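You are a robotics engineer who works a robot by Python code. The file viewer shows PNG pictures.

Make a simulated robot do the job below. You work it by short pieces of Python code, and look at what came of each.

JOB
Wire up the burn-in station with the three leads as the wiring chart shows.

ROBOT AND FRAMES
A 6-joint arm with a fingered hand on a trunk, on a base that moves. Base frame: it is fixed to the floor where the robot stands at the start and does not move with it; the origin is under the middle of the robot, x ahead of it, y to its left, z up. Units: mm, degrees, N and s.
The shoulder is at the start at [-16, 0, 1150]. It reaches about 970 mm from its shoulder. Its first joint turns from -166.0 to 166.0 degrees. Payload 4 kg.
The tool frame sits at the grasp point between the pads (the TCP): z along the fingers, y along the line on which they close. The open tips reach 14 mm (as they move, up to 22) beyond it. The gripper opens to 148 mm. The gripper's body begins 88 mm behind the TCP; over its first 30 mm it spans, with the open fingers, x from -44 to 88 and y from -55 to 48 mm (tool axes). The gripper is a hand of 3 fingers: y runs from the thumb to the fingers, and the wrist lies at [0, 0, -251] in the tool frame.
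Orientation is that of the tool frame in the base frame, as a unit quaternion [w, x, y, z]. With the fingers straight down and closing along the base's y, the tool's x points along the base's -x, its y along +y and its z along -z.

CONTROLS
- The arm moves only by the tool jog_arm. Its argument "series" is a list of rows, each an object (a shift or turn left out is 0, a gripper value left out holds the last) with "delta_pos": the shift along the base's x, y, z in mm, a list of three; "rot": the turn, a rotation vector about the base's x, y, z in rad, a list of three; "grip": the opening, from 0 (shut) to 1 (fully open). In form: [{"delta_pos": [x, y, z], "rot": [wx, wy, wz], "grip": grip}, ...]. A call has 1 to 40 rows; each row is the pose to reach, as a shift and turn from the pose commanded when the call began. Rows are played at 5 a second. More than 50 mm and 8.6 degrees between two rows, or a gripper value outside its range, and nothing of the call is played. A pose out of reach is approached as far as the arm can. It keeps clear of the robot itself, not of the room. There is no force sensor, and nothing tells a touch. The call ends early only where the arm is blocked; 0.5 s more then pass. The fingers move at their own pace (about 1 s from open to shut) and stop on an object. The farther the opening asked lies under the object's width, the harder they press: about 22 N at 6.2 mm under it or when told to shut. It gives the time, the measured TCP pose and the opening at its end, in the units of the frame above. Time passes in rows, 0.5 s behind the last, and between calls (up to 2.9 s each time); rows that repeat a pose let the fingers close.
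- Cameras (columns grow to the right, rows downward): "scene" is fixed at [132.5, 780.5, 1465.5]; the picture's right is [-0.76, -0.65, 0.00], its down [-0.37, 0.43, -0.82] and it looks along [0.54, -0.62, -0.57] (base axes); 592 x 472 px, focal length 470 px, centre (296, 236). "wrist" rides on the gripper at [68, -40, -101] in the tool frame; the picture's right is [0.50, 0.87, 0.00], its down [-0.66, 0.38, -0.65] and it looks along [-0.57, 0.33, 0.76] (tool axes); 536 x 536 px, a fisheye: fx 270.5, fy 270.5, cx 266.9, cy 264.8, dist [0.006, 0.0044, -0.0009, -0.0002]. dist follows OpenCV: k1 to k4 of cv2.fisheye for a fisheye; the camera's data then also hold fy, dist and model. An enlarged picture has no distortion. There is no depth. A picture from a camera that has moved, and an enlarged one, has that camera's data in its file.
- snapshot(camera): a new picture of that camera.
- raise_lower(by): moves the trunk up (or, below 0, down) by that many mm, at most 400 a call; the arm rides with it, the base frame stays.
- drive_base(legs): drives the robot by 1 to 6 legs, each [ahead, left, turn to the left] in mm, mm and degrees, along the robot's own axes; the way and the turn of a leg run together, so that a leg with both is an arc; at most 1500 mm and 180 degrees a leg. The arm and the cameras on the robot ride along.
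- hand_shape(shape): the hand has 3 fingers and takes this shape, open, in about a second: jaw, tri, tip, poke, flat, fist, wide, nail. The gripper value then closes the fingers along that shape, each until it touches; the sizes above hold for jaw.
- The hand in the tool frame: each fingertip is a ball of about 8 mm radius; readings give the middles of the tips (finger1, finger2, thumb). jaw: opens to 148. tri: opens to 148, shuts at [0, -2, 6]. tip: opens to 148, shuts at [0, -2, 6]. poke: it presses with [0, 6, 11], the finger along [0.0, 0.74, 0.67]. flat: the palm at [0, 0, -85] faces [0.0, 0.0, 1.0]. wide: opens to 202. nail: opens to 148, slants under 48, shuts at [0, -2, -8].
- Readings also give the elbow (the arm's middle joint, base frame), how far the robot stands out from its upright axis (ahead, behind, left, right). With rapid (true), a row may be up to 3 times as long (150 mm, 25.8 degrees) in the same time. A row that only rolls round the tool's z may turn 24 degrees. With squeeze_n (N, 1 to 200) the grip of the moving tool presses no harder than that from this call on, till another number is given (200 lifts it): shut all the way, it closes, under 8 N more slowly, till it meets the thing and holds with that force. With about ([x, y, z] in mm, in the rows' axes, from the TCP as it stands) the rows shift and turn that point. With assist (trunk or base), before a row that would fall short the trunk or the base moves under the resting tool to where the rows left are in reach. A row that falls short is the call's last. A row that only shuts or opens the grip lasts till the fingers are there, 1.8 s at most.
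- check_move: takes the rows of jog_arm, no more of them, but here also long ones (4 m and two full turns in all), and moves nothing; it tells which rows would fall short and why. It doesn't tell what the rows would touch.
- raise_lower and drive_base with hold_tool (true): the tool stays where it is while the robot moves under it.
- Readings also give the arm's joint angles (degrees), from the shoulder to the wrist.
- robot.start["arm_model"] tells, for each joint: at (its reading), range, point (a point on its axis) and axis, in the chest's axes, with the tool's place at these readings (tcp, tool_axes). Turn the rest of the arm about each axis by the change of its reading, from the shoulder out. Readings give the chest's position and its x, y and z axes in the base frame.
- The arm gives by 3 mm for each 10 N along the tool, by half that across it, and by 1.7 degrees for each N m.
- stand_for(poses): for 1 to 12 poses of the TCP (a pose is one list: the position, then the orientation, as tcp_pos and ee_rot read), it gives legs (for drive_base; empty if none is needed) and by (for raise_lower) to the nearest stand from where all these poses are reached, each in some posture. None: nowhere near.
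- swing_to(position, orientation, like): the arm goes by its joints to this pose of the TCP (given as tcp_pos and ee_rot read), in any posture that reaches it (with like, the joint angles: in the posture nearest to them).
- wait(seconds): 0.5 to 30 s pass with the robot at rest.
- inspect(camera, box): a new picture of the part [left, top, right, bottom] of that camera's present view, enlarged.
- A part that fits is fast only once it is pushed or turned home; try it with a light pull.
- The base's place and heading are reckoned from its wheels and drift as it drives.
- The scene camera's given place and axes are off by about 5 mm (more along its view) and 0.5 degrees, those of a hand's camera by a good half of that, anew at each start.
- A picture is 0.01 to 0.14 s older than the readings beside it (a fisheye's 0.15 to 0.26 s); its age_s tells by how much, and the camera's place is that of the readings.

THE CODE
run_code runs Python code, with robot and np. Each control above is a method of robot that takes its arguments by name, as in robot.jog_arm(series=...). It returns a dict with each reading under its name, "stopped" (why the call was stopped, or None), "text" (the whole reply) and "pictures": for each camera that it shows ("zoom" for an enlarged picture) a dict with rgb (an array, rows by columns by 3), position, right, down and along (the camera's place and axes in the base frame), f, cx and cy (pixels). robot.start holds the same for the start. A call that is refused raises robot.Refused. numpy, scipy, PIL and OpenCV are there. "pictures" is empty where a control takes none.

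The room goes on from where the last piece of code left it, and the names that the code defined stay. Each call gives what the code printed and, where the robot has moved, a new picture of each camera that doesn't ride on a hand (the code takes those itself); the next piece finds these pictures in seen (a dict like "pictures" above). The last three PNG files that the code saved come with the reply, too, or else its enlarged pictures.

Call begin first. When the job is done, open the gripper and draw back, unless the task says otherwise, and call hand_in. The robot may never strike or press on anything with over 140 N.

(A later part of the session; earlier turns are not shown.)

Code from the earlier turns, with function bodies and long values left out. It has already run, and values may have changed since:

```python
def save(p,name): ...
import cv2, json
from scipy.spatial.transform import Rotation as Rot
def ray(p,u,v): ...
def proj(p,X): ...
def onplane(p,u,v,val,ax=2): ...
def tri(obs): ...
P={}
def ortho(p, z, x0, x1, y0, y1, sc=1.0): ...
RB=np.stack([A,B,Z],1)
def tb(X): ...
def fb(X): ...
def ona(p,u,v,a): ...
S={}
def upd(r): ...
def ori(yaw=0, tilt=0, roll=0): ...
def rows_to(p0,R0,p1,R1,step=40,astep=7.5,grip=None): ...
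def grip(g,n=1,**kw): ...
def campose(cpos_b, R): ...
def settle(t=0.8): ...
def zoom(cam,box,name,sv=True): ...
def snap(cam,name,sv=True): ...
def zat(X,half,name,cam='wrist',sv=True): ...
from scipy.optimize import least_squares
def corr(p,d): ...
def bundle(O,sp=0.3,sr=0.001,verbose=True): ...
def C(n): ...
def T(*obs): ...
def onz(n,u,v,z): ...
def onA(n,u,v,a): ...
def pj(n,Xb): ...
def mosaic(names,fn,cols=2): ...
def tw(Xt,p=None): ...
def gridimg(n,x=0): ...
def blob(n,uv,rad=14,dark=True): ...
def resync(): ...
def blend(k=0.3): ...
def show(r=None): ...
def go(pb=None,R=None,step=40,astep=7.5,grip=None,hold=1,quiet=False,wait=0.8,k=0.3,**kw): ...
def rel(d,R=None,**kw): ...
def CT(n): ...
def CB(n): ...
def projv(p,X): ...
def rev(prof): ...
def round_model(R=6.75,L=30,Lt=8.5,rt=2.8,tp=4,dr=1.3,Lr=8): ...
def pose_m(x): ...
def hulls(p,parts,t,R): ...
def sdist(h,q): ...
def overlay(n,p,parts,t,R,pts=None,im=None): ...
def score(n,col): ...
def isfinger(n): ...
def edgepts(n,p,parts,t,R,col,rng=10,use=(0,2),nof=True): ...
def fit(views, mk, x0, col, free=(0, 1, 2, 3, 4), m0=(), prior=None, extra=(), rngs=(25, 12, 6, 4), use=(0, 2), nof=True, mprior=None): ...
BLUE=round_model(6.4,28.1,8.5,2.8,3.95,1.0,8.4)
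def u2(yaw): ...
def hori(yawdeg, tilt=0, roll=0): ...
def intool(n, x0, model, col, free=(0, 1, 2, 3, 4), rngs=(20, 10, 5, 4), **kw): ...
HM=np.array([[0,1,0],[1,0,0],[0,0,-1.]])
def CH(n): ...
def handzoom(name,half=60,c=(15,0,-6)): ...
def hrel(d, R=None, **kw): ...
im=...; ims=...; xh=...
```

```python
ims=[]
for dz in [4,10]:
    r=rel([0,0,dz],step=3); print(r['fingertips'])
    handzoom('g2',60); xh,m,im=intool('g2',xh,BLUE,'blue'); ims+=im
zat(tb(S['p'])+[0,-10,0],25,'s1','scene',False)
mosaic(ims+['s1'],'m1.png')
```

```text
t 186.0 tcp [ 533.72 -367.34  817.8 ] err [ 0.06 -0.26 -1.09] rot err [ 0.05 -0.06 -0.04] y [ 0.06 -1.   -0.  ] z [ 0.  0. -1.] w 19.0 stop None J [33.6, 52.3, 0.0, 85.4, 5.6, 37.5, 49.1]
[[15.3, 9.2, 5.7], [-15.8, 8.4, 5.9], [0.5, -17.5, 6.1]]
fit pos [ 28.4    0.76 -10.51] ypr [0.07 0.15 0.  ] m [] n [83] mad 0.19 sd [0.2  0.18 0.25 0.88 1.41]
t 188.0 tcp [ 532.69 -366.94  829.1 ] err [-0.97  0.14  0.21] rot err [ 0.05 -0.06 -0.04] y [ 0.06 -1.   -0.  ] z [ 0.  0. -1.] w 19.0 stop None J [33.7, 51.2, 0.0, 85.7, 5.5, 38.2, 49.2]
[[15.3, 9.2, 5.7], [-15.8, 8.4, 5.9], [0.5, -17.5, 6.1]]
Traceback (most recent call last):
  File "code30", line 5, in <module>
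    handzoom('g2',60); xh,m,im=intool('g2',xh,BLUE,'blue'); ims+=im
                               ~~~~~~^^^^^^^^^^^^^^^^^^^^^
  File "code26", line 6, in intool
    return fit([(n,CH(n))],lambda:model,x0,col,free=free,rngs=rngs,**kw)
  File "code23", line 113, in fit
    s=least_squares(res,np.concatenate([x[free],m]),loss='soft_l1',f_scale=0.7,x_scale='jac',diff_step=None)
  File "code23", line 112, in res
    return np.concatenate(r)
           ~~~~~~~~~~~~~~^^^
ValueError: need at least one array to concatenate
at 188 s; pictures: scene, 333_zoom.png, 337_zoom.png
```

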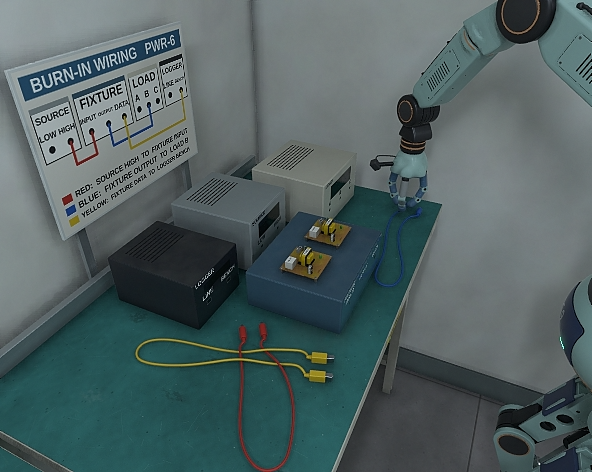

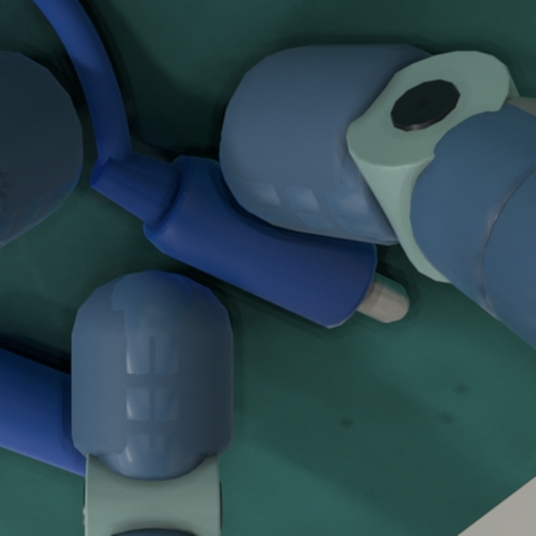

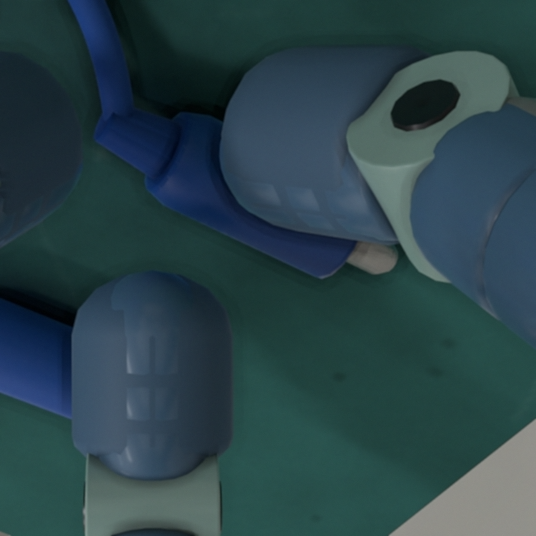

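```python
grip(28/148,2)
rel([0,0,-14],step=5)
handzoom('g2',60); xh,m,im=intool('g2',[28.4,.7,-6.9,0,0,0],BLUE,'blue',free=(0,1,2,3)); ims=im
rel([0,0,1],wait=.5); hrel([xh[0]-26.5,xh[1]-.7,0],wait=.5); rel([0,0,-1.3])
r=grip(0,2,squeeze_n=8); r=settle(.5); print(r['width'],r['fingertips'])
def tryfit(n,x0,model,col,**kw):
    try: return intool(n,x0,model,col,**kw)
    except Exception as e:
        print('nofit',e); return np.array(x0,float),None,[overlay(n,CH(n),model,*pose_m(np.array(x0,float)))]
handzoom('g2',60); xh,m,im=tryfit('g2',xh,BLUE,'blue'); ims+=im
for dz in [3,4]:
    r=rel([0,0,dz],step=2); print(r['fingertips'])
    handzoom('g2',60); xh,m,im=tryfit('g2',xh,BLUE,'blue'); ims+=im
mosaic(ims,'m1.png')
```

```text
t 190.6 tcp [ 533.06 -368.19  816.5 ] err [-0.6  -1.11  1.61] rot err [ 0.05 -0.06 -0.04] y [ 0.06 -1.   -0.  ] z [ 0.  0. -1.] w 28.1 stop None J [33.6, 52.7, 0.0, 85.3, 5.7, 37.2, 49.1]
fit pos [28.52  0.81 -7.1 ] ypr [-0.1  0.   0. ] m [] n [98] mad 0.16 sd [0.12 0.15 0.21 0.13]
t 191.6 tcp [ 533.03 -368.29  816.7 ] err [-0.62 -1.2   0.81] rot err [ 0.05 -0.06 -0.04] y [ 0.06 -1.   -0.  ] z [ 0.  0. -1.] w 27.3 stop None J [33.6, 52.7, 0.0, 85.3, 5.6, 37.2, 49.1]
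t 192.6 tcp [ 532.65 -368.91  816.  ] err [-1.23  0.19  0.11] rot err [ 0.05 -0.06 -0.04] y [ 0.06 -1.   -0.  ] z [ 0.  0. -1.] w 27.3 stop None J [33.8, 52.8, 0.0, 85.0, 5.6, 37.4, 48.9]
t 193.9 tcp [ 532.58 -368.79  815.6 ] err [-1.3   0.31  1.01] rot err [ 0.04 -0.18 -0.04] y [ 0.06 -1.   -0.  ] z [ 0.  0. -1.] w 28.1 stop None J [33.8, 52.8, 0.0, 84.9, 5.7, 37.3, 48.9]
0.0 [[12.1, 7.2, 5.0], [-11.2, 7.0, 6.9], [-0.4, -3.3, 6.6]]
fit pos [38.52  4.71 -2.95] ypr [ 15.38 -19.17   0.  ] m [] n [36] mad 0.15 sd [0.34 0.1  0.12 7.34 8.77]
t 197.3 tcp [ 532.85 -370.74  817.  ] err [-1.03 -1.64 -0.59] rot err [ 0.05 -0.06 -0.04] y [ 0.06 -1.   -0.  ] z [ 0.  0. -1.] w 0.0 stop None J [33.8, 52.5, 0.0, 85.0, 5.6, 37.6, 48.9]
[[11.4, 7.3, 6.5], [-9.0, 3.1, 4.9], [-0.2, -3.0, 6.0]]
fit pos [34.86  1.09 -3.48] ypr [-1.73 -4.84  0.  ] m [] n [35] mad 0.19 sd [3.71 3.95 5.41 3.54 5.15]
t 198.8 tcp [ 532.51 -369.39  822.  ] err [-1.37 -0.3   0.41] rot err [ 0.05 -0.06 -0.04] y [ 0.06 -1.   -0.  ] z [ 0.  0. -1.] w 0.0 stop None J [33.8, 52.1, 0.0, 85.2, 5.6, 37.9, 48.9]
[[11.4, 7.3, 6.5], [-9.0, 3.1, 4.9], [-0.2, -3.0, 6.0]]
fit pos [22.84 13.02 12.72] ypr [-1.03 -6.35  0.  ] m [] n [34] mad 0.26 sd [46.83 48.02 65.54 14.06 20.86]
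at 199 s; pictures: scene, m1.png
```

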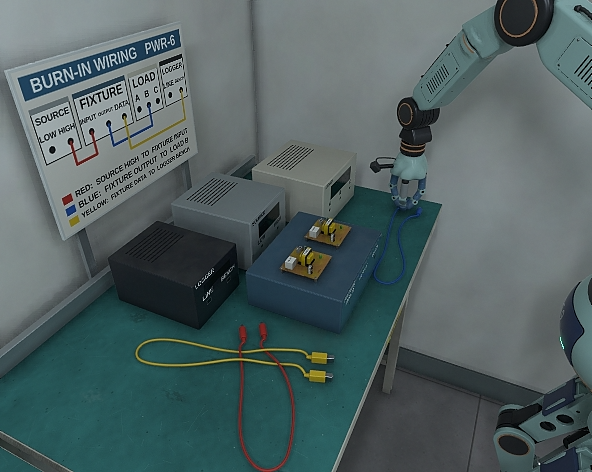

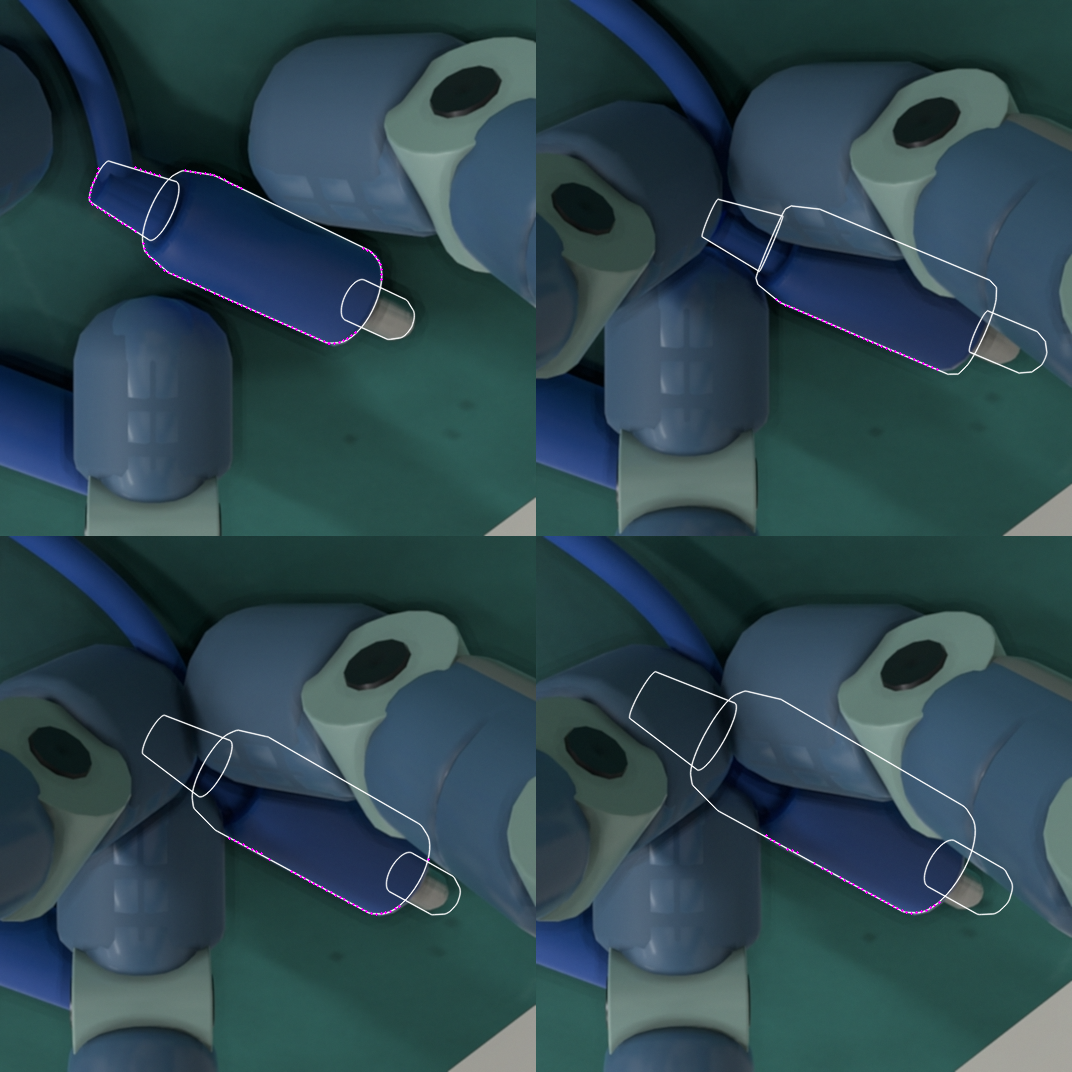

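```python
r=rel([0,0,30],step=6); print(r['fingertips'])
handzoom('g2',50,c=(22,0,-6))
r=rel([30,20,40],hori(-45),step=10,astep=5); print(r['fingertips'])
handzoom('g3',50,c=(22,0,-6))
def hw(Xh): return tb(S['p']+S['R']@HM@np.array(Xh,float))
zat(hw([15,0,0]),25,'s1','scene',False)
r=go(None,hori(0),astep=5,k=0); print(r['fingertips'])
zat(hw([15,0,0]),25,'s2','scene',False)
handzoom('g4',50,c=(22,0,-6))
mosaic(['g2','g4','s1','s2'],'m1.png')
```

```text
t 200.9 tcp [ 533.18 -369.58  852.2 ] err [-0.7  -0.49  0.61] rot err [ 0.05 -0.06 -0.04] y [ 0.06 -1.   -0.  ] z [ 0.  0. -1.] w 0.0 stop None J [34.0, 48.8, 0.0, 86.0, 5.3, 40.3, 49.2]
[[11.4, 7.3, 6.5], [-9.0, 3.1, 4.9], [-0.2, -3.0, 6.0]]
t 203.9 tcp [ 563.86 -351.12  890.1 ] err [-0.02 -2.03 -1.49] rot err [ 0.06 -0.22 -0.17] y [ 0.7  -0.71  0.  ] z [ 0.  0. -1.] w 0.0 stop None J [31.0, 46.2, 0.0, 82.6, 4.4, 46.0, 11.5]
[[11.4, 7.3, 6.5], [-9.0, 3.1, 4.9], [-0.2, -3.0, 6.0]]
t 207.0 tcp [ 563.68 -351.38  890.5 ] err [-0.2  -2.29 -1.09] rot err [-0.16  0.02 -0.47] y [ 1.   -0.01 -0.  ] z [-0. -0. -1.] w 0.0 stop None J [30.9, 46.2, 0.0, 82.5, 4.0, 46.2, -32.9]
[[11.4, 7.3, 6.5], [-9.0, 3.1, 4.9], [-0.2, -3.0, 6.0]]
at 207 s; pictures: scene, m1.png
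```

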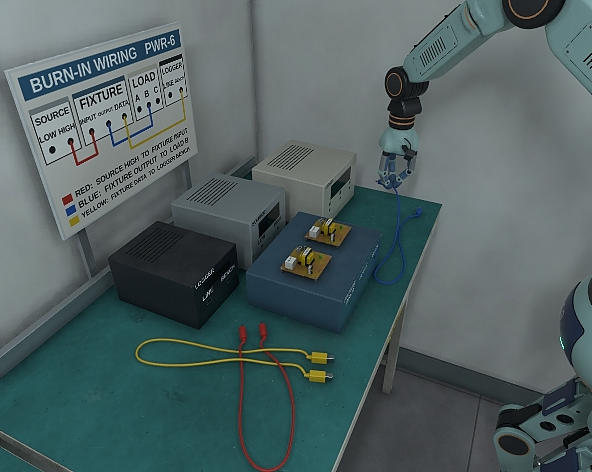

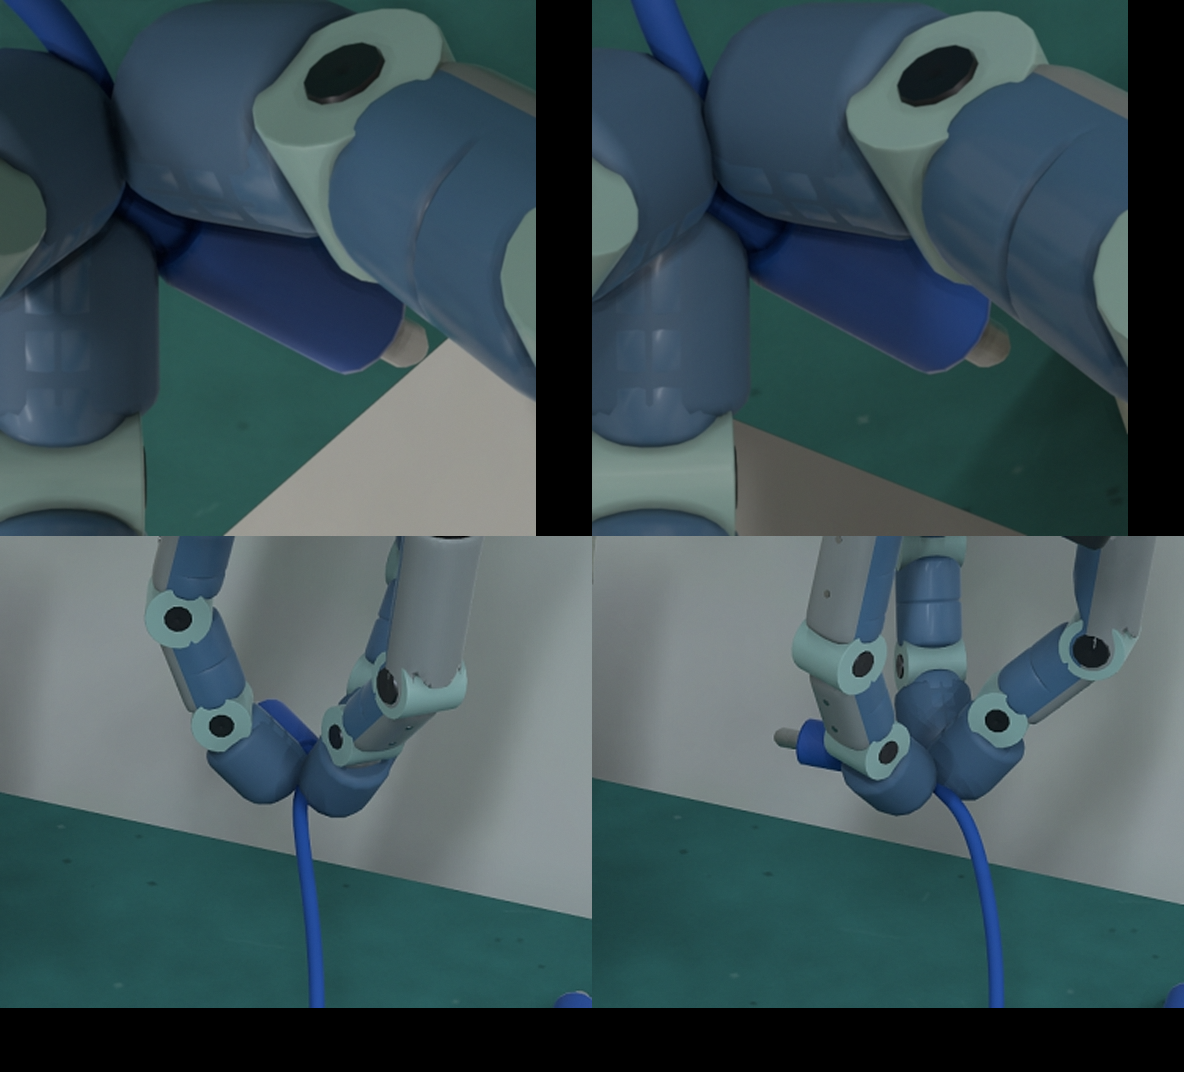

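```python
def CSH(n,off=(0,0)):
    # scene picture's camera expressed in the hand frame H at the time of the picture
    p=C(n); q=dict(p); M=HM@p['tR'].T
    q['position']=M@(p['position']-p['tp'])
    for k in ['right','down','along']: q[k]=M@p[k]
    q['position']=q['position']+off[0]*q['right']+off[1]*q['down']
    return q
def big(n,c,half,sc=4):
    im=np.asarray(P[n]['rgb'] if isinstance(n,str) else n).astype(np.uint8); u,v=int(c[0]),int(c[1])
    M=np.array([[sc,0,-(u-half)*sc],[0,sc,-(v-half)*sc]],float); o=cv2.warpAffine(im,M,(2*half*sc,2*half*sc),flags=cv2.INTER_CUBIC)
    for k in range(((u-half)//10+1)*10,u+half,10):
        cv2.line(o,((k-u+half)*sc,0),((k-u+half)*sc,8),(255,255,0),1)
        if k%20==0: cv2.putText(o,str(k),((k-u+half)*sc-12,20),0,.4,(255,255,0))
    for k in range(((v-half)//10+1)*10,v+half,10):
        cv2.line(o,(0,(k-v+half)*sc),(8,(k-v+half)*sc),(255,255,0),1)
        if k%20==0: cv2.putText(o,str(k),(10,(k-v+half)*sc+4),0,.4,(255,255,0))
    return o
def fit2(views,model,x0,col,free=(0,1,2,3,4),extra=(),rngs=(15,8,5,4),so=2.0,prior=None,use=(0,2)):
    # views: names; scene views get a 2-D offset each (prior so mm)
    x=np.array(x0,float); free=list(free); sv=[n for n in views if P[n]['cam']=='scene']; off=np.zeros((len(sv),2))
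    base={n:(CSH(n) if n in sv else CH(n)) for n in views}
    def cam(n,off):
        if n not in sv: return base[n]
        q=dict(base[n]); o=off[sv.index(n)]; q['position']=q['position']+o[0]*q['right']+o[1]*q['down']; return q
    for rng in rngs:
        E=[edgepts(n,cam(n,off),model,*pose_m(x),col,rng if n not in sv else max(3,rng*.6),use) for n in views]
        for n,k,u,v in extra: E[views.index(n)]=np.vstack([E[views.index(n)]]+[[k,u,v]]*3)
        def res(y):
            xx=x.copy(); xx[free]=y[:len(free)]; o=y[len(free):].reshape(-1,2); r=[o.ravel()/so*.3]
            for n,e in zip(views,E):
                H=hulls(cam(n,o),model,*pose_m(xx))
                for k in range(len(model)):
                    q=e[e[:,0]==k,1:]
                    if len(q): r.append(sdist(H[k],q)*(0.4 if k==2 else 1))
            if prior: r.append(np.array([(xx[i]-v)/s for i,(v,s) in prior.items()]))
            return np.concatenate(r)
        s=least_squares(res,np.concatenate([x[free],off.ravel()]),loss='soft_l1',f_scale=0.7,x_scale='jac')
        x[free]=s.x[:len(free)]; off=s.x[len(free):].reshape(-1,2)
    sd=np.sqrt(np.diag(np.linalg.pinv(s.jac.T@s.jac)))*.4
    ims=[overlay(n,cam(n,off),model,*pose_m(x),e[:,1:]) for n,e in zip(views,E)]
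    print('fit pos',x[:3],'ypr',np.degrees(x[3:]),'off',off.ravel(),'n',[len(e) for e in E],'mad',round(float(np.median(abs(s.fun))),2),'sd',sd[:len(free)]*np.array([1,1,1,57.3,57.3,57.3])[free])
    return x,ims
Xt,e=tri([(CH('g4'),1005-592,356),(CSH('s2'),776-592,736-536)]); print(Xt,e)
go(None,hori(30),astep=5,k=0); zat(hw([25,0,0]),25,'s3','scene',False)
go(None,hori(75),astep=5,k=0); zat(hw([25,0,0]),25,'s4','scene',False)
go(None,hori(0),astep=5,k=0); handzoom('g5',50,c=(22,0,-6))
x0=[39,-2,-6,np.radians(-5),0,0]
mosaic([overlay(n,CH(n) if n[0]=='g' else CSH(n),BLUE,*pose_m(np.array(x0))) for n in ['g5','s2','s3','s4']],'m1.png')
```

```text
[ 47.96  -6.07 -12.03] [0.44, 0.44]
t 209.5 tcp [ 563.68 -351.38  890.3 ] err [-0.2  -2.29 -1.29] rot err [ 0.    0.   -0.05] y [0.87 0.5  0.  ] z [ 0.  0. -1.] w 0.0 stop None J [30.9, 46.2, 0.0, 82.6, 4.1, 46.1, -63.3]
t 212.5 tcp [ 563.59 -350.63  890.3 ] err [-0.29 -1.53 -1.29] rot err [ 0.11 -0.03 -0.43] y [0.27 0.96 0.  ] z [ 0.  0. -1.] w 0.0 stop None J [30.9, 46.2, 0.0, 82.7, 4.3, 46.0, -108.1]
t 216.7 tcp [ 562.57 -349.09  890.3 ] err [-1.31  0.01 -1.29] rot err [-0.32  0.05  0.1 ] y [ 1.  0. -0.] z [-0.   -0.01 -1.  ] w 0.0 stop None J [30.8, 46.3, 0.0, 82.6, 3.8, 46.1, -33.1]
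at 217 s; pictures: scene, m1.png
```

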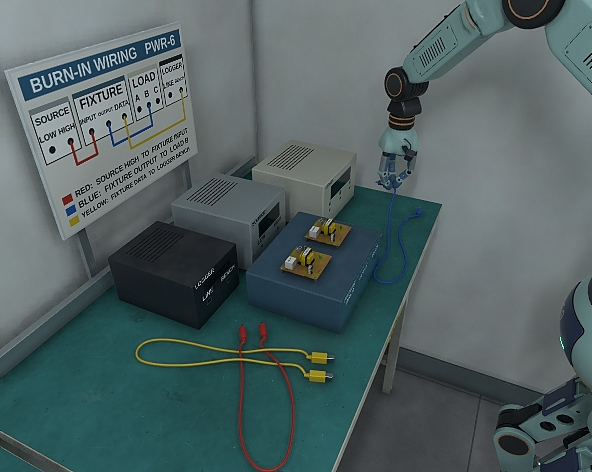

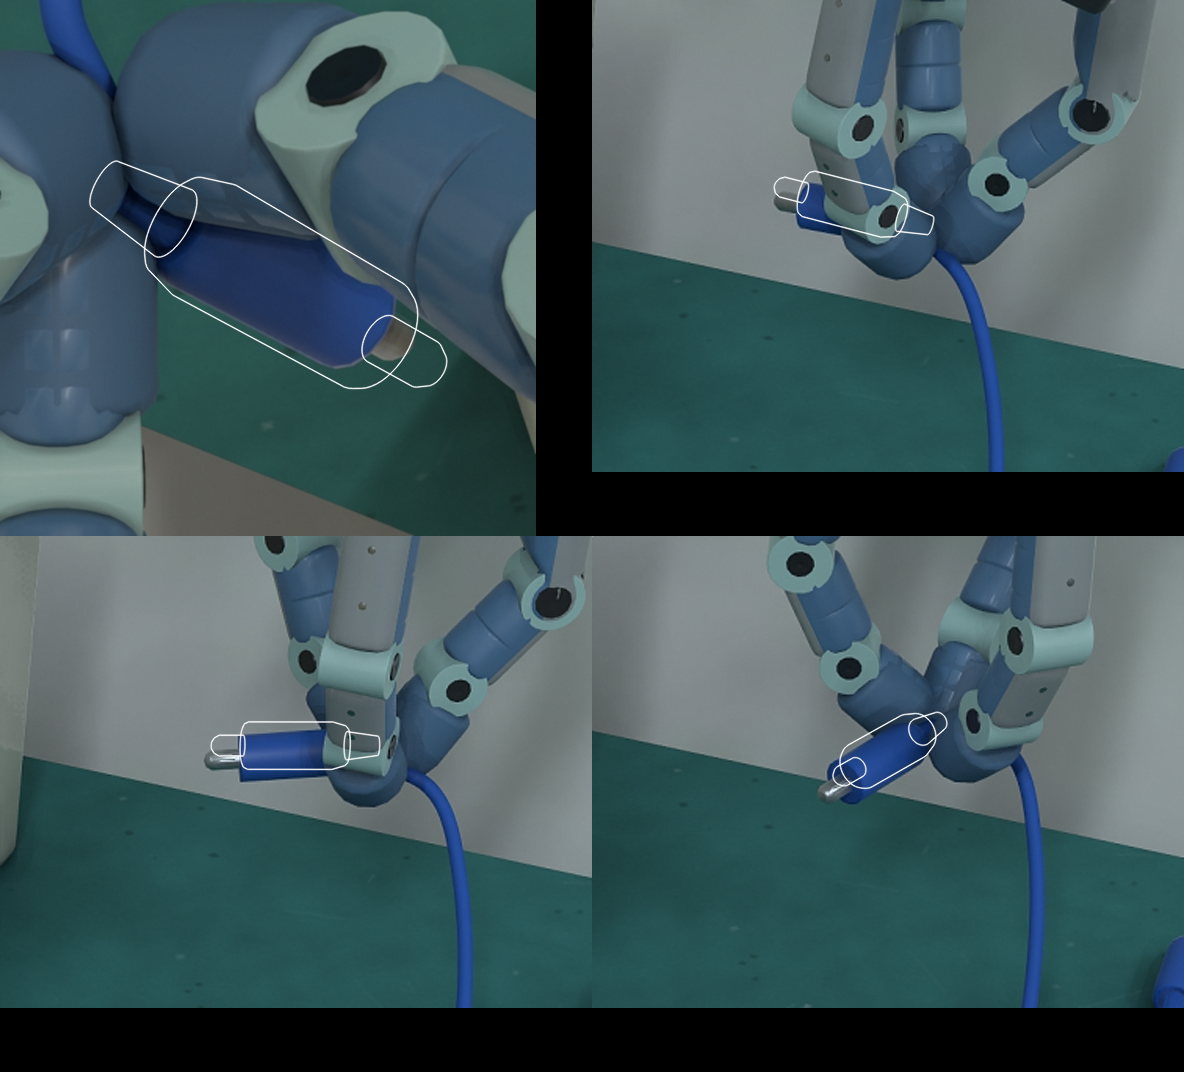

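```python
x0=[40,-3.5,-11,np.radians(-5),np.radians(5),0]
xh,ims=fit2(['g5','s2','s3','s4'],BLUE,x0,'blue',so=1.0,rngs=(20,10,6,4,4))
mosaic(ims,'m1.png')
t,R=pose_m(xh); print('tip',t+R@[8.5,0,0])
```

```text
fit pos [ 40.98  -6.72 -15.08] ypr [-9.95  7.48  0.  ] off [-1.59  2.2  -2.99  2.27 -2.22  2.77] n [23, 15, 36, 31] mad 0.61 sd [0.46 0.39 0.58 0.4  0.43]
tip [ 49.28  -8.18 -16.19]
at 217 s; pictures: m1.png
```

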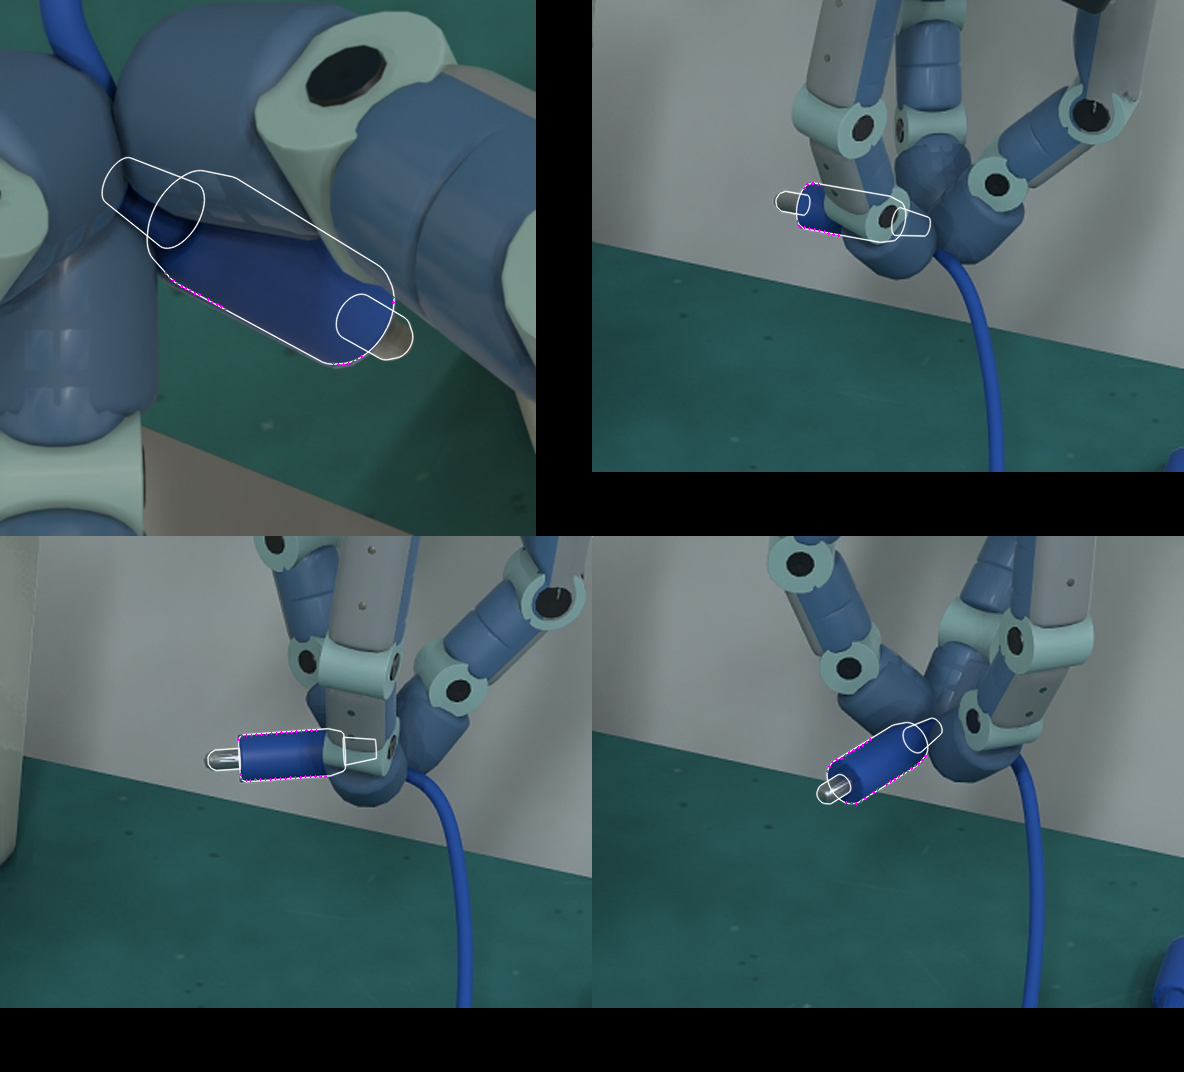

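```python
a=onz('l1',5,142,801.5);b=onz('l1',460,155,801.5); print(a,b,np.degrees(np.arctan2(-(b-a)[0],(b-a)[1])))
for z in [846]:
    a=onz('l1',68.5,217,z);m=onz('l1',233,221.5,z);b=onz('l1',396,227,z); print(a,m,b,np.degrees(np.arctan2(-(b-a)[0],(b-a)[1])))
    a=onz('l2',26,411,z);m=onz('l2',139,312,z);b=onz('l2',298,176,z); print(a,m,b,np.degrees(np.arctan2(-(b-a)[0],(b-a)[1])))
def handfor(xh,tipL,tip_b,yaw=0,roll=None,pitch=0):
    # hand pose so that the plug (pose xh in H) has its tip at tip_b, pointing along heading yaw
    t,R=pose_m(np.array(xh,float))
    Rw=Rot.from_euler('ZYX',[yaw,pitch,0 if roll is None else roll],degrees=True).as_matrix()
    RH=Rw@R.T
    return np.array(tip_b)-RH@(t+R@[tipL,0,0]), RB@RH@HM
xh=np.array([40.2,-5.8,-13,np.radians(-10),np.radians(7.5),0])
SB=np.array([683,-290.3,845.8]); yawL=-1.5
p,R=handfor(xh,8.8,SB-20*u2(np.radians(yawL)),yawL); print(p)
go([580,-300,890],R,step=15,astep=5)
go(p,R,step=10)
handzoom('i1',50,c=(45,-6,-12)); zat(SB-[10,0,0],16,'i2','scene',False)
mosaic(['i1','i2'],'m1.png')
```

```text
[ 678.83 -390.3   801.5 ] [ 688.13 -189.61  801.5 ] -2.6524583541079205
[ 677.75 -355.64  846.  ] [ 680.89 -290.6   846.  ] [ 684.67 -225.32  846.  ] -3.0383833276521015
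[ 680.16 -355.    846.  ] [ 682.57 -289.82  846.  ] [ 686.09 -224.94  846.  ] -2.608291399625719
[ 612.25 -289.72  853.39]
t 219.0 tcp [ 578.03 -300.99  890.6 ] err [-1.97 -0.99  0.6 ] rot err [ 0.05  0.2  -0.13] y [0.98 0.15 0.13] z [ 0.13 -0.   -0.99] w 0.0 stop None J [27.4, 41.9, 0.0, 92.4, 10.5, 34.2, -43.6]
t 221.3 tcp [ 612.54 -290.18  854.4 ] err [ 0.3  -0.46  1.01] rot err [-0.03  0.12 -0.13] y [0.98 0.15 0.13] z [ 0.13 -0.   -0.99] w 0.0 stop None J [24.7, 48.5, 0.0, 85.6, 9.6, 34.1, -40.2]
at 221 s; pictures: scene, m1.png
```

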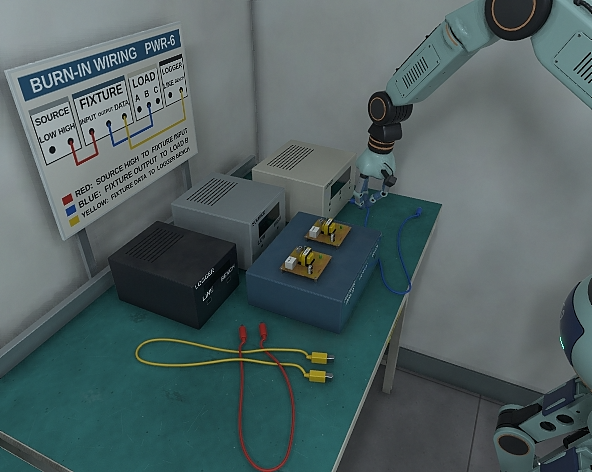

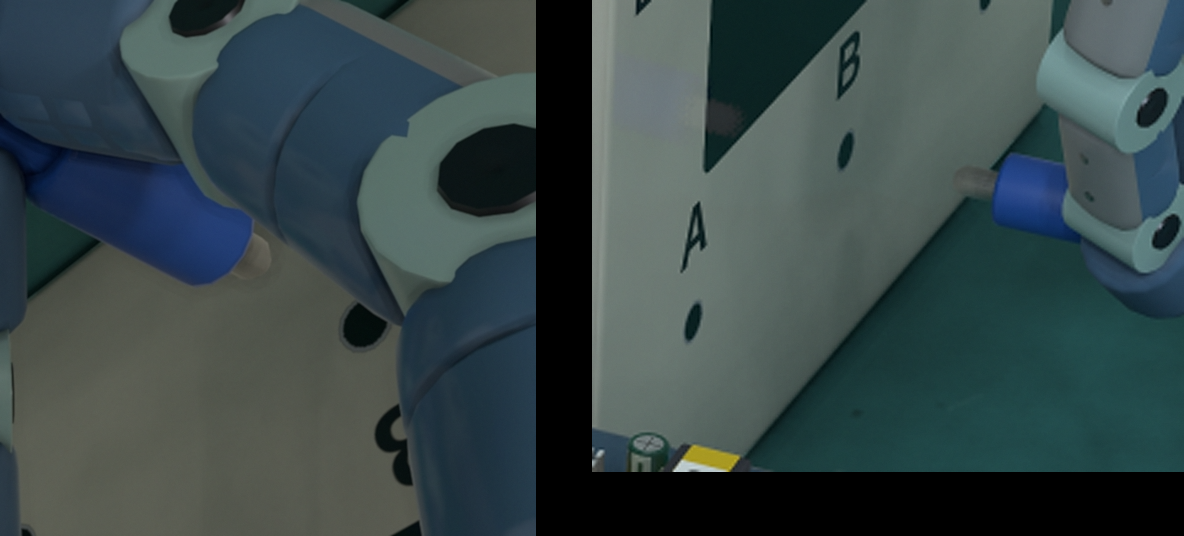

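```python
yawL=-2.7
p,R=handfor(xh,8.8,SB-10*u2(np.radians(yawL)),yawL); go(p,R,step=5,k=0)
handzoom('i1',42,c=(50,-6,-12)); zat(SB-[8,0,0],12,'i2','scene',False)
def stretch(n):
    im=np.asarray(P[n]['rgb']).astype(float); return np.clip(255*(im/np.percentile(im,99.5))**0.8,0,255).astype(np.uint8)
a=pj('i1',SB-[5,0,0]); b=pj('i2',SB-[5,0,0])
mosaic([big(stretch('i1'),a,90,3),big(stretch('i2'),b,90,3)],'m1.png')
```

```text
t 222.9 tcp [ 622.37 -288.21  851.6 ] err [ 0.11  0.49 -1.79] rot err [0.02 0.12 0.24] y [0.98 0.13 0.13] z [ 0.13 -0.01 -0.99] w 0.0 stop None J [24.2, 49.6, 0.0, 83.2, 8.9, 35.2, -38.2]
at 223 s; pictures: scene, m1.png
```

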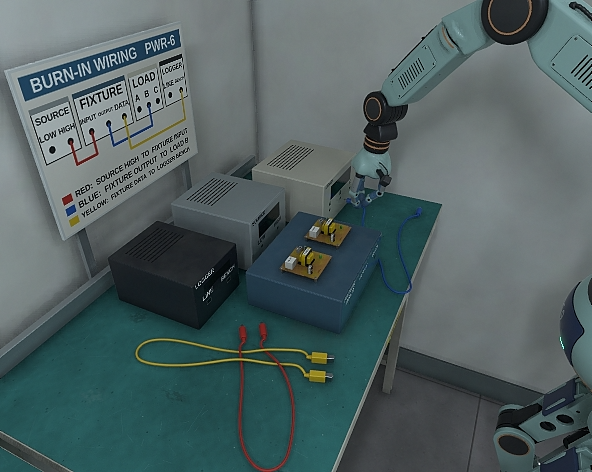

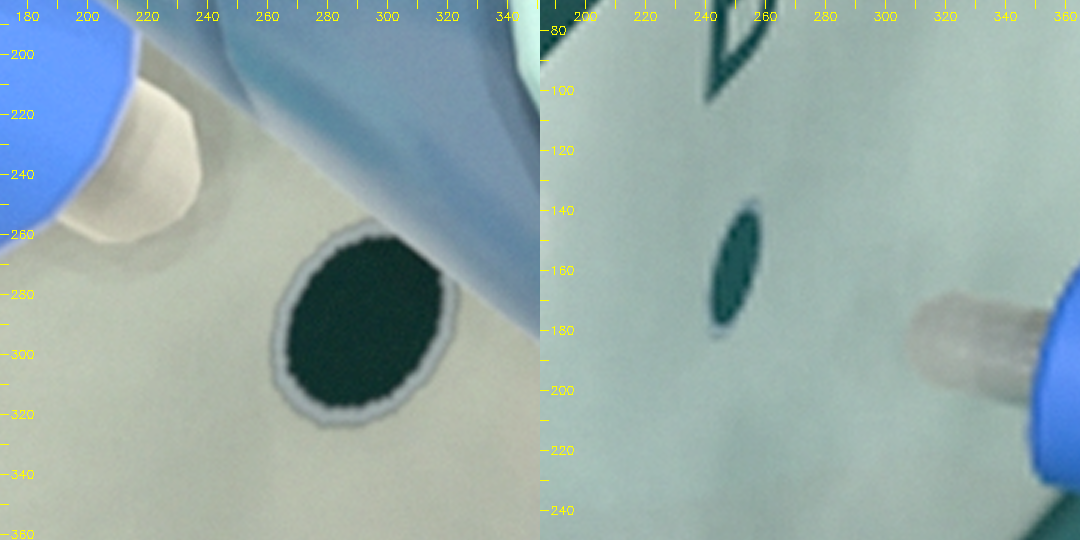

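```python
def offs(sock,tipc,yaw,names=('i1','i2')):
    s,e1=T((names[0],*sock[0]),(names[1],*sock[1])); t,e2=T((names[0],*tipc[0]),(names[1],*tipc[1]))
    d=Rot.from_euler('z',-yaw,degrees=True).apply(s-t)
    r1=tb(ray(C(names[0]),*sock[0])[1]); r2=tb(ray(C(names[1]),*sock[1])[1])
    print('socket',s,e1,'tip',t,e2,'socket-tip (along,left,up)',d,'rays',r1,r2,'angle',np.degrees(np.arccos(r1@r2)))
    print('tip in H',HM@P[names[0]]['tR'].T@(fb(t)-P[names[0]]['tp']))
    return d
d=offs([(292.5,289.5),(250,159)],[(210,235),(323,183)],yawL)
for n,rr in [('i1',28),('i2',16.5)]:
    c=CB(n); z=(SB-[12,0,0]-c['position'])@c['along']; print(n,'mm/px',z/c['f'],rr*z/c['f'])
for uv in [(292.5,289.5),(268,292),(310,262),(283,318),(318,285)]: print(onA('i1',*uv,683))
```

```text
socket [ 682.4  -290.05  845.75] [0.5, 0.5] tip [ 669.6  -289.6   844.57] [0.4, 0.4] socket-tip (along,left,up) [12.8   0.16  1.19] rays [ 0.71 -0.38 -0.59] [ 0.28 -0.82 -0.5 ] angle 36.02930277317799
tip in H [ 45.37  -7.36 -13.05]
i1 mm/px 0.10128781235372304 2.836058745904245
i2 mm/px 0.16134648779453742 2.6622170486098677
[ 683.   -290.4   845.86]
[ 683.   -293.21  844.16]
[ 683.   -287.36  844.32]
[ 683.   -292.63  848.15]
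[ 683.   -287.49  847.38]
at 223 s; pictures: none, as the robot has not moved
```

```python
def along(d,yaw,**kw):
    return rel(Rot.from_euler('z',yaw,degrees=True).apply(np.array(d,float)),**kw)
def look(sock,tag='i'):
    handzoom(tag+'1',50,c=(30,-4,-10)); zat(np.array(sock)-[15,0,0],14,tag+'2','scene',False)
    return [P[tag+'1']['rgb'][:472].copy(),P[tag+'2']['rgb'].copy()]
ims=[]
along([7,0.2,1.2],yawL,step=3); ims+=look(SB)
along([4,0,0],yawL,step=1); ims+=look(SB)
mosaic(ims,'m1.png'); ims=[]
along([2,0,0],yawL,step=1); ims+=look(SB)
along([2,0,0],yawL,step=1); ims+=look(SB)
mosaic(ims,'m2.png'); print(S['r']['fingertips'])
```

```text
t 224.6 tcp [ 628.84 -288.51  854.5 ] err [-0.43  0.33 -0.09] rot err [0.02 0.12 0.24] y [0.98 0.13 0.13] z [ 0.13 -0.01 -0.99] w 0.0 stop None J [23.9, 50.1, 0.0, 81.7, 8.6, 36.3, -37.6]
t 226.5 tcp [ 633.45 -289.1   854.3 ] err [ 0.19 -0.08 -0.29] rot err [0.02 0.12 0.24] y [0.98 0.13 0.13] z [ 0.13 -0.01 -0.99] w 0.0 stop None J [23.8, 50.6, 0.0, 80.5, 8.4, 36.9, -37.3]
t 228.0 tcp [ 634.4  -289.79  855.3 ] err [-0.86 -0.67  0.71] rot err [0.02 0.12 0.24] y [0.98 0.13 0.13] z [ 0.13 -0.01 -0.99] w 0.0 stop None J [23.8, 50.8, 0.0, 80.1, 8.4, 37.1, -37.2]
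t 229.5 tcp [ 636.47 -290.18  854.3 ] err [-0.78 -0.96 -0.29] rot err [0.11 0.19 0.25] y [0.98 0.13 0.13] z [ 0.13 -0.   -0.99] w 0.0 stop None J [23.7, 51.0, 0.0, 79.5, 8.3, 37.5, -37.0]
[[10.2, 7.1, 5.6], [-7.5, -0.3, 3.8], [-0.2, -3.0, 6.0]]
at 230 s; pictures: scene, m1.png, m2.png
```

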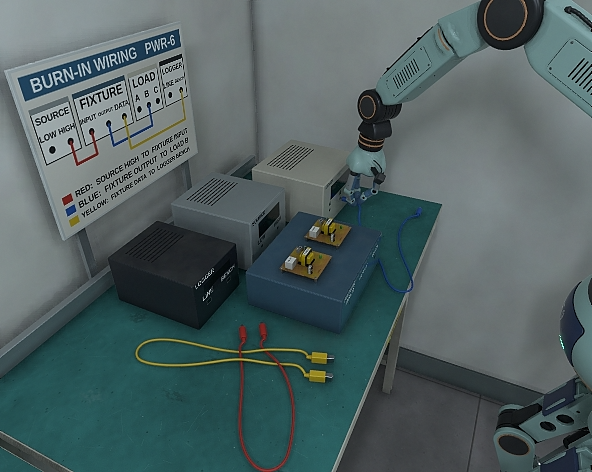

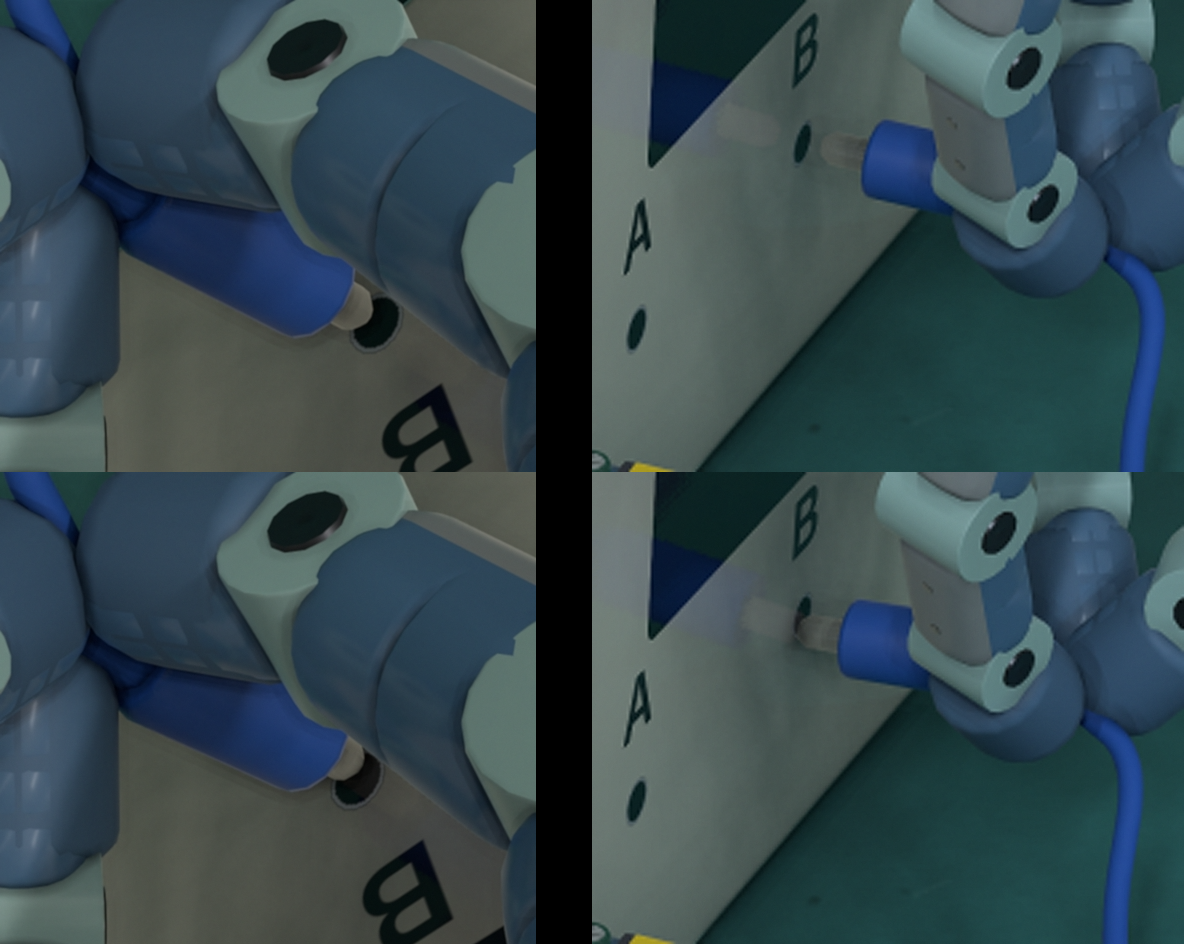

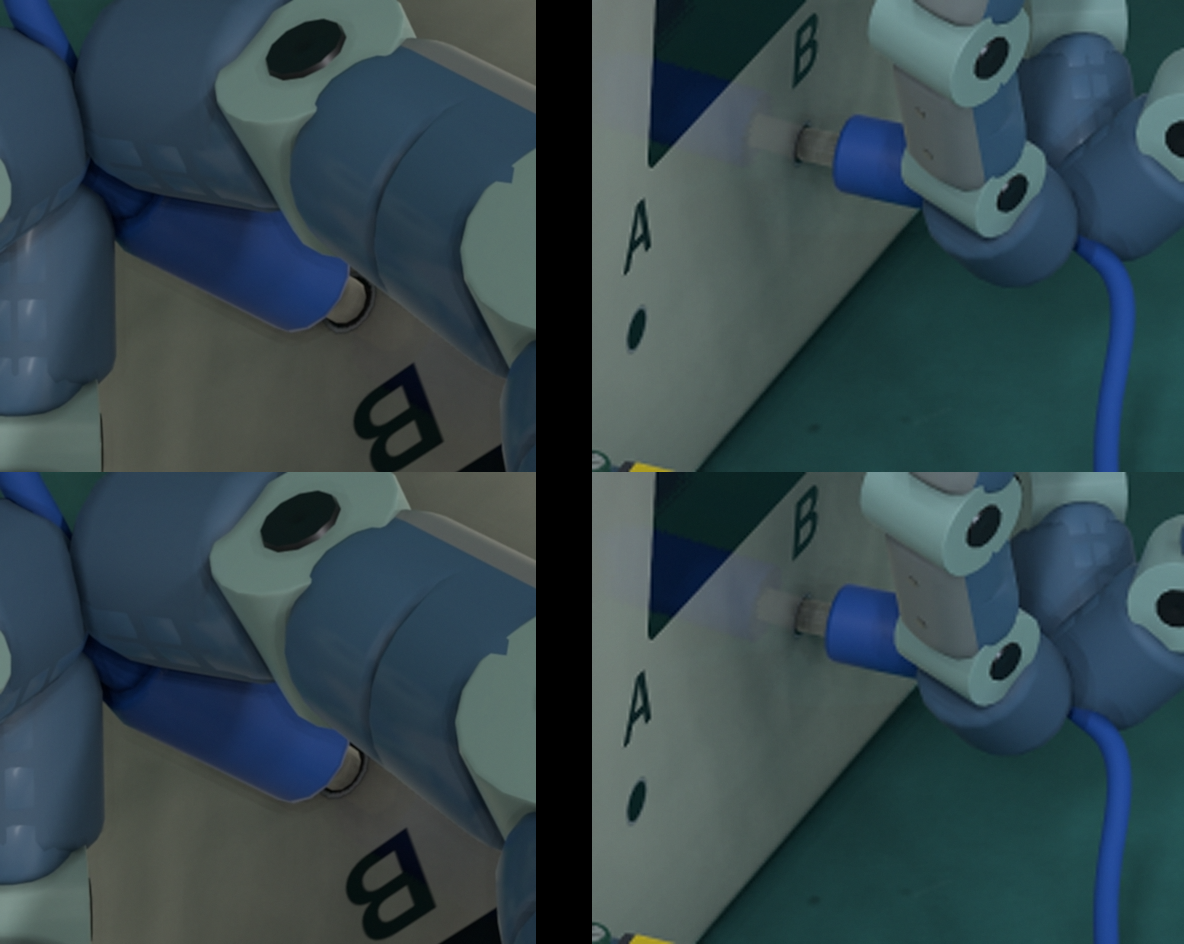

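```python
ims=[]
for i in range(4):
    r=along([1.5,0,0],yawL,step=1); print(r['fingertips']); ims+=look(SB)
mosaic(ims[:4],'m1.png'); mosaic(ims[4:],'m2.png')
```

```text
t 231.0 tcp [ 637.74 -288.67  854.2 ] err [-1.02  0.62 -0.39] rot err [0.11 0.19 0.25] y [0.98 0.13 0.13] z [ 0.13 -0.   -0.99] w 0.0 stop None J [23.7, 51.2, 0.0, 79.2, 8.2, 37.7, -36.9]
[[10.0, 6.1, 6.2], [-7.5, -0.3, 3.8], [-0.2, -3.0, 6.0]]
t 232.5 tcp [ 637.11 -288.69  854.4 ] err [-3.15  0.66 -0.19] rot err [0.11 0.35 0.35] y [0.98 0.13 0.12] z [ 0.12 -0.   -0.99] w 0.0 stop None J [23.6, 51.4, 0.0, 78.8, 8.1, 38.0, -36.7]
[[10.0, 6.1, 6.2], [-6.7, -0.9, 2.7], [-0.2, -3.0, 6.0]]
t 234.0 tcp [ 639.22 -289.3   854.9 ] err [-2.53  0.12  0.31] rot err [0.2  0.43 0.35] y [0.98 0.13 0.12] z [ 0.12 -0.   -0.99] w 0.0 stop None J [23.6, 51.5, 0.0, 78.5, 8.0, 38.3, -36.7]
[[10.4, 4.8, 6.4], [-6.7, -0.9, 2.7], [0.2, -4.3, 6.3]]
t 235.6 tcp [ 641.2  -290.39  854.3 ] err [-2.05 -0.89 -0.29] rot err [0.2  0.43 0.35] y [0.98 0.13 0.12] z [ 0.12 -0.   -0.99] w 0.0 stop None J [23.5, 51.7, 0.0, 78.0, 8.0, 38.4, -36.5]
[[8.3, 3.9, 4.5], [-6.9, -1.9, 2.8], [-0.6, -4.1, 7.0]]
at 236 s; pictures: scene, m1.png, m2.png
```

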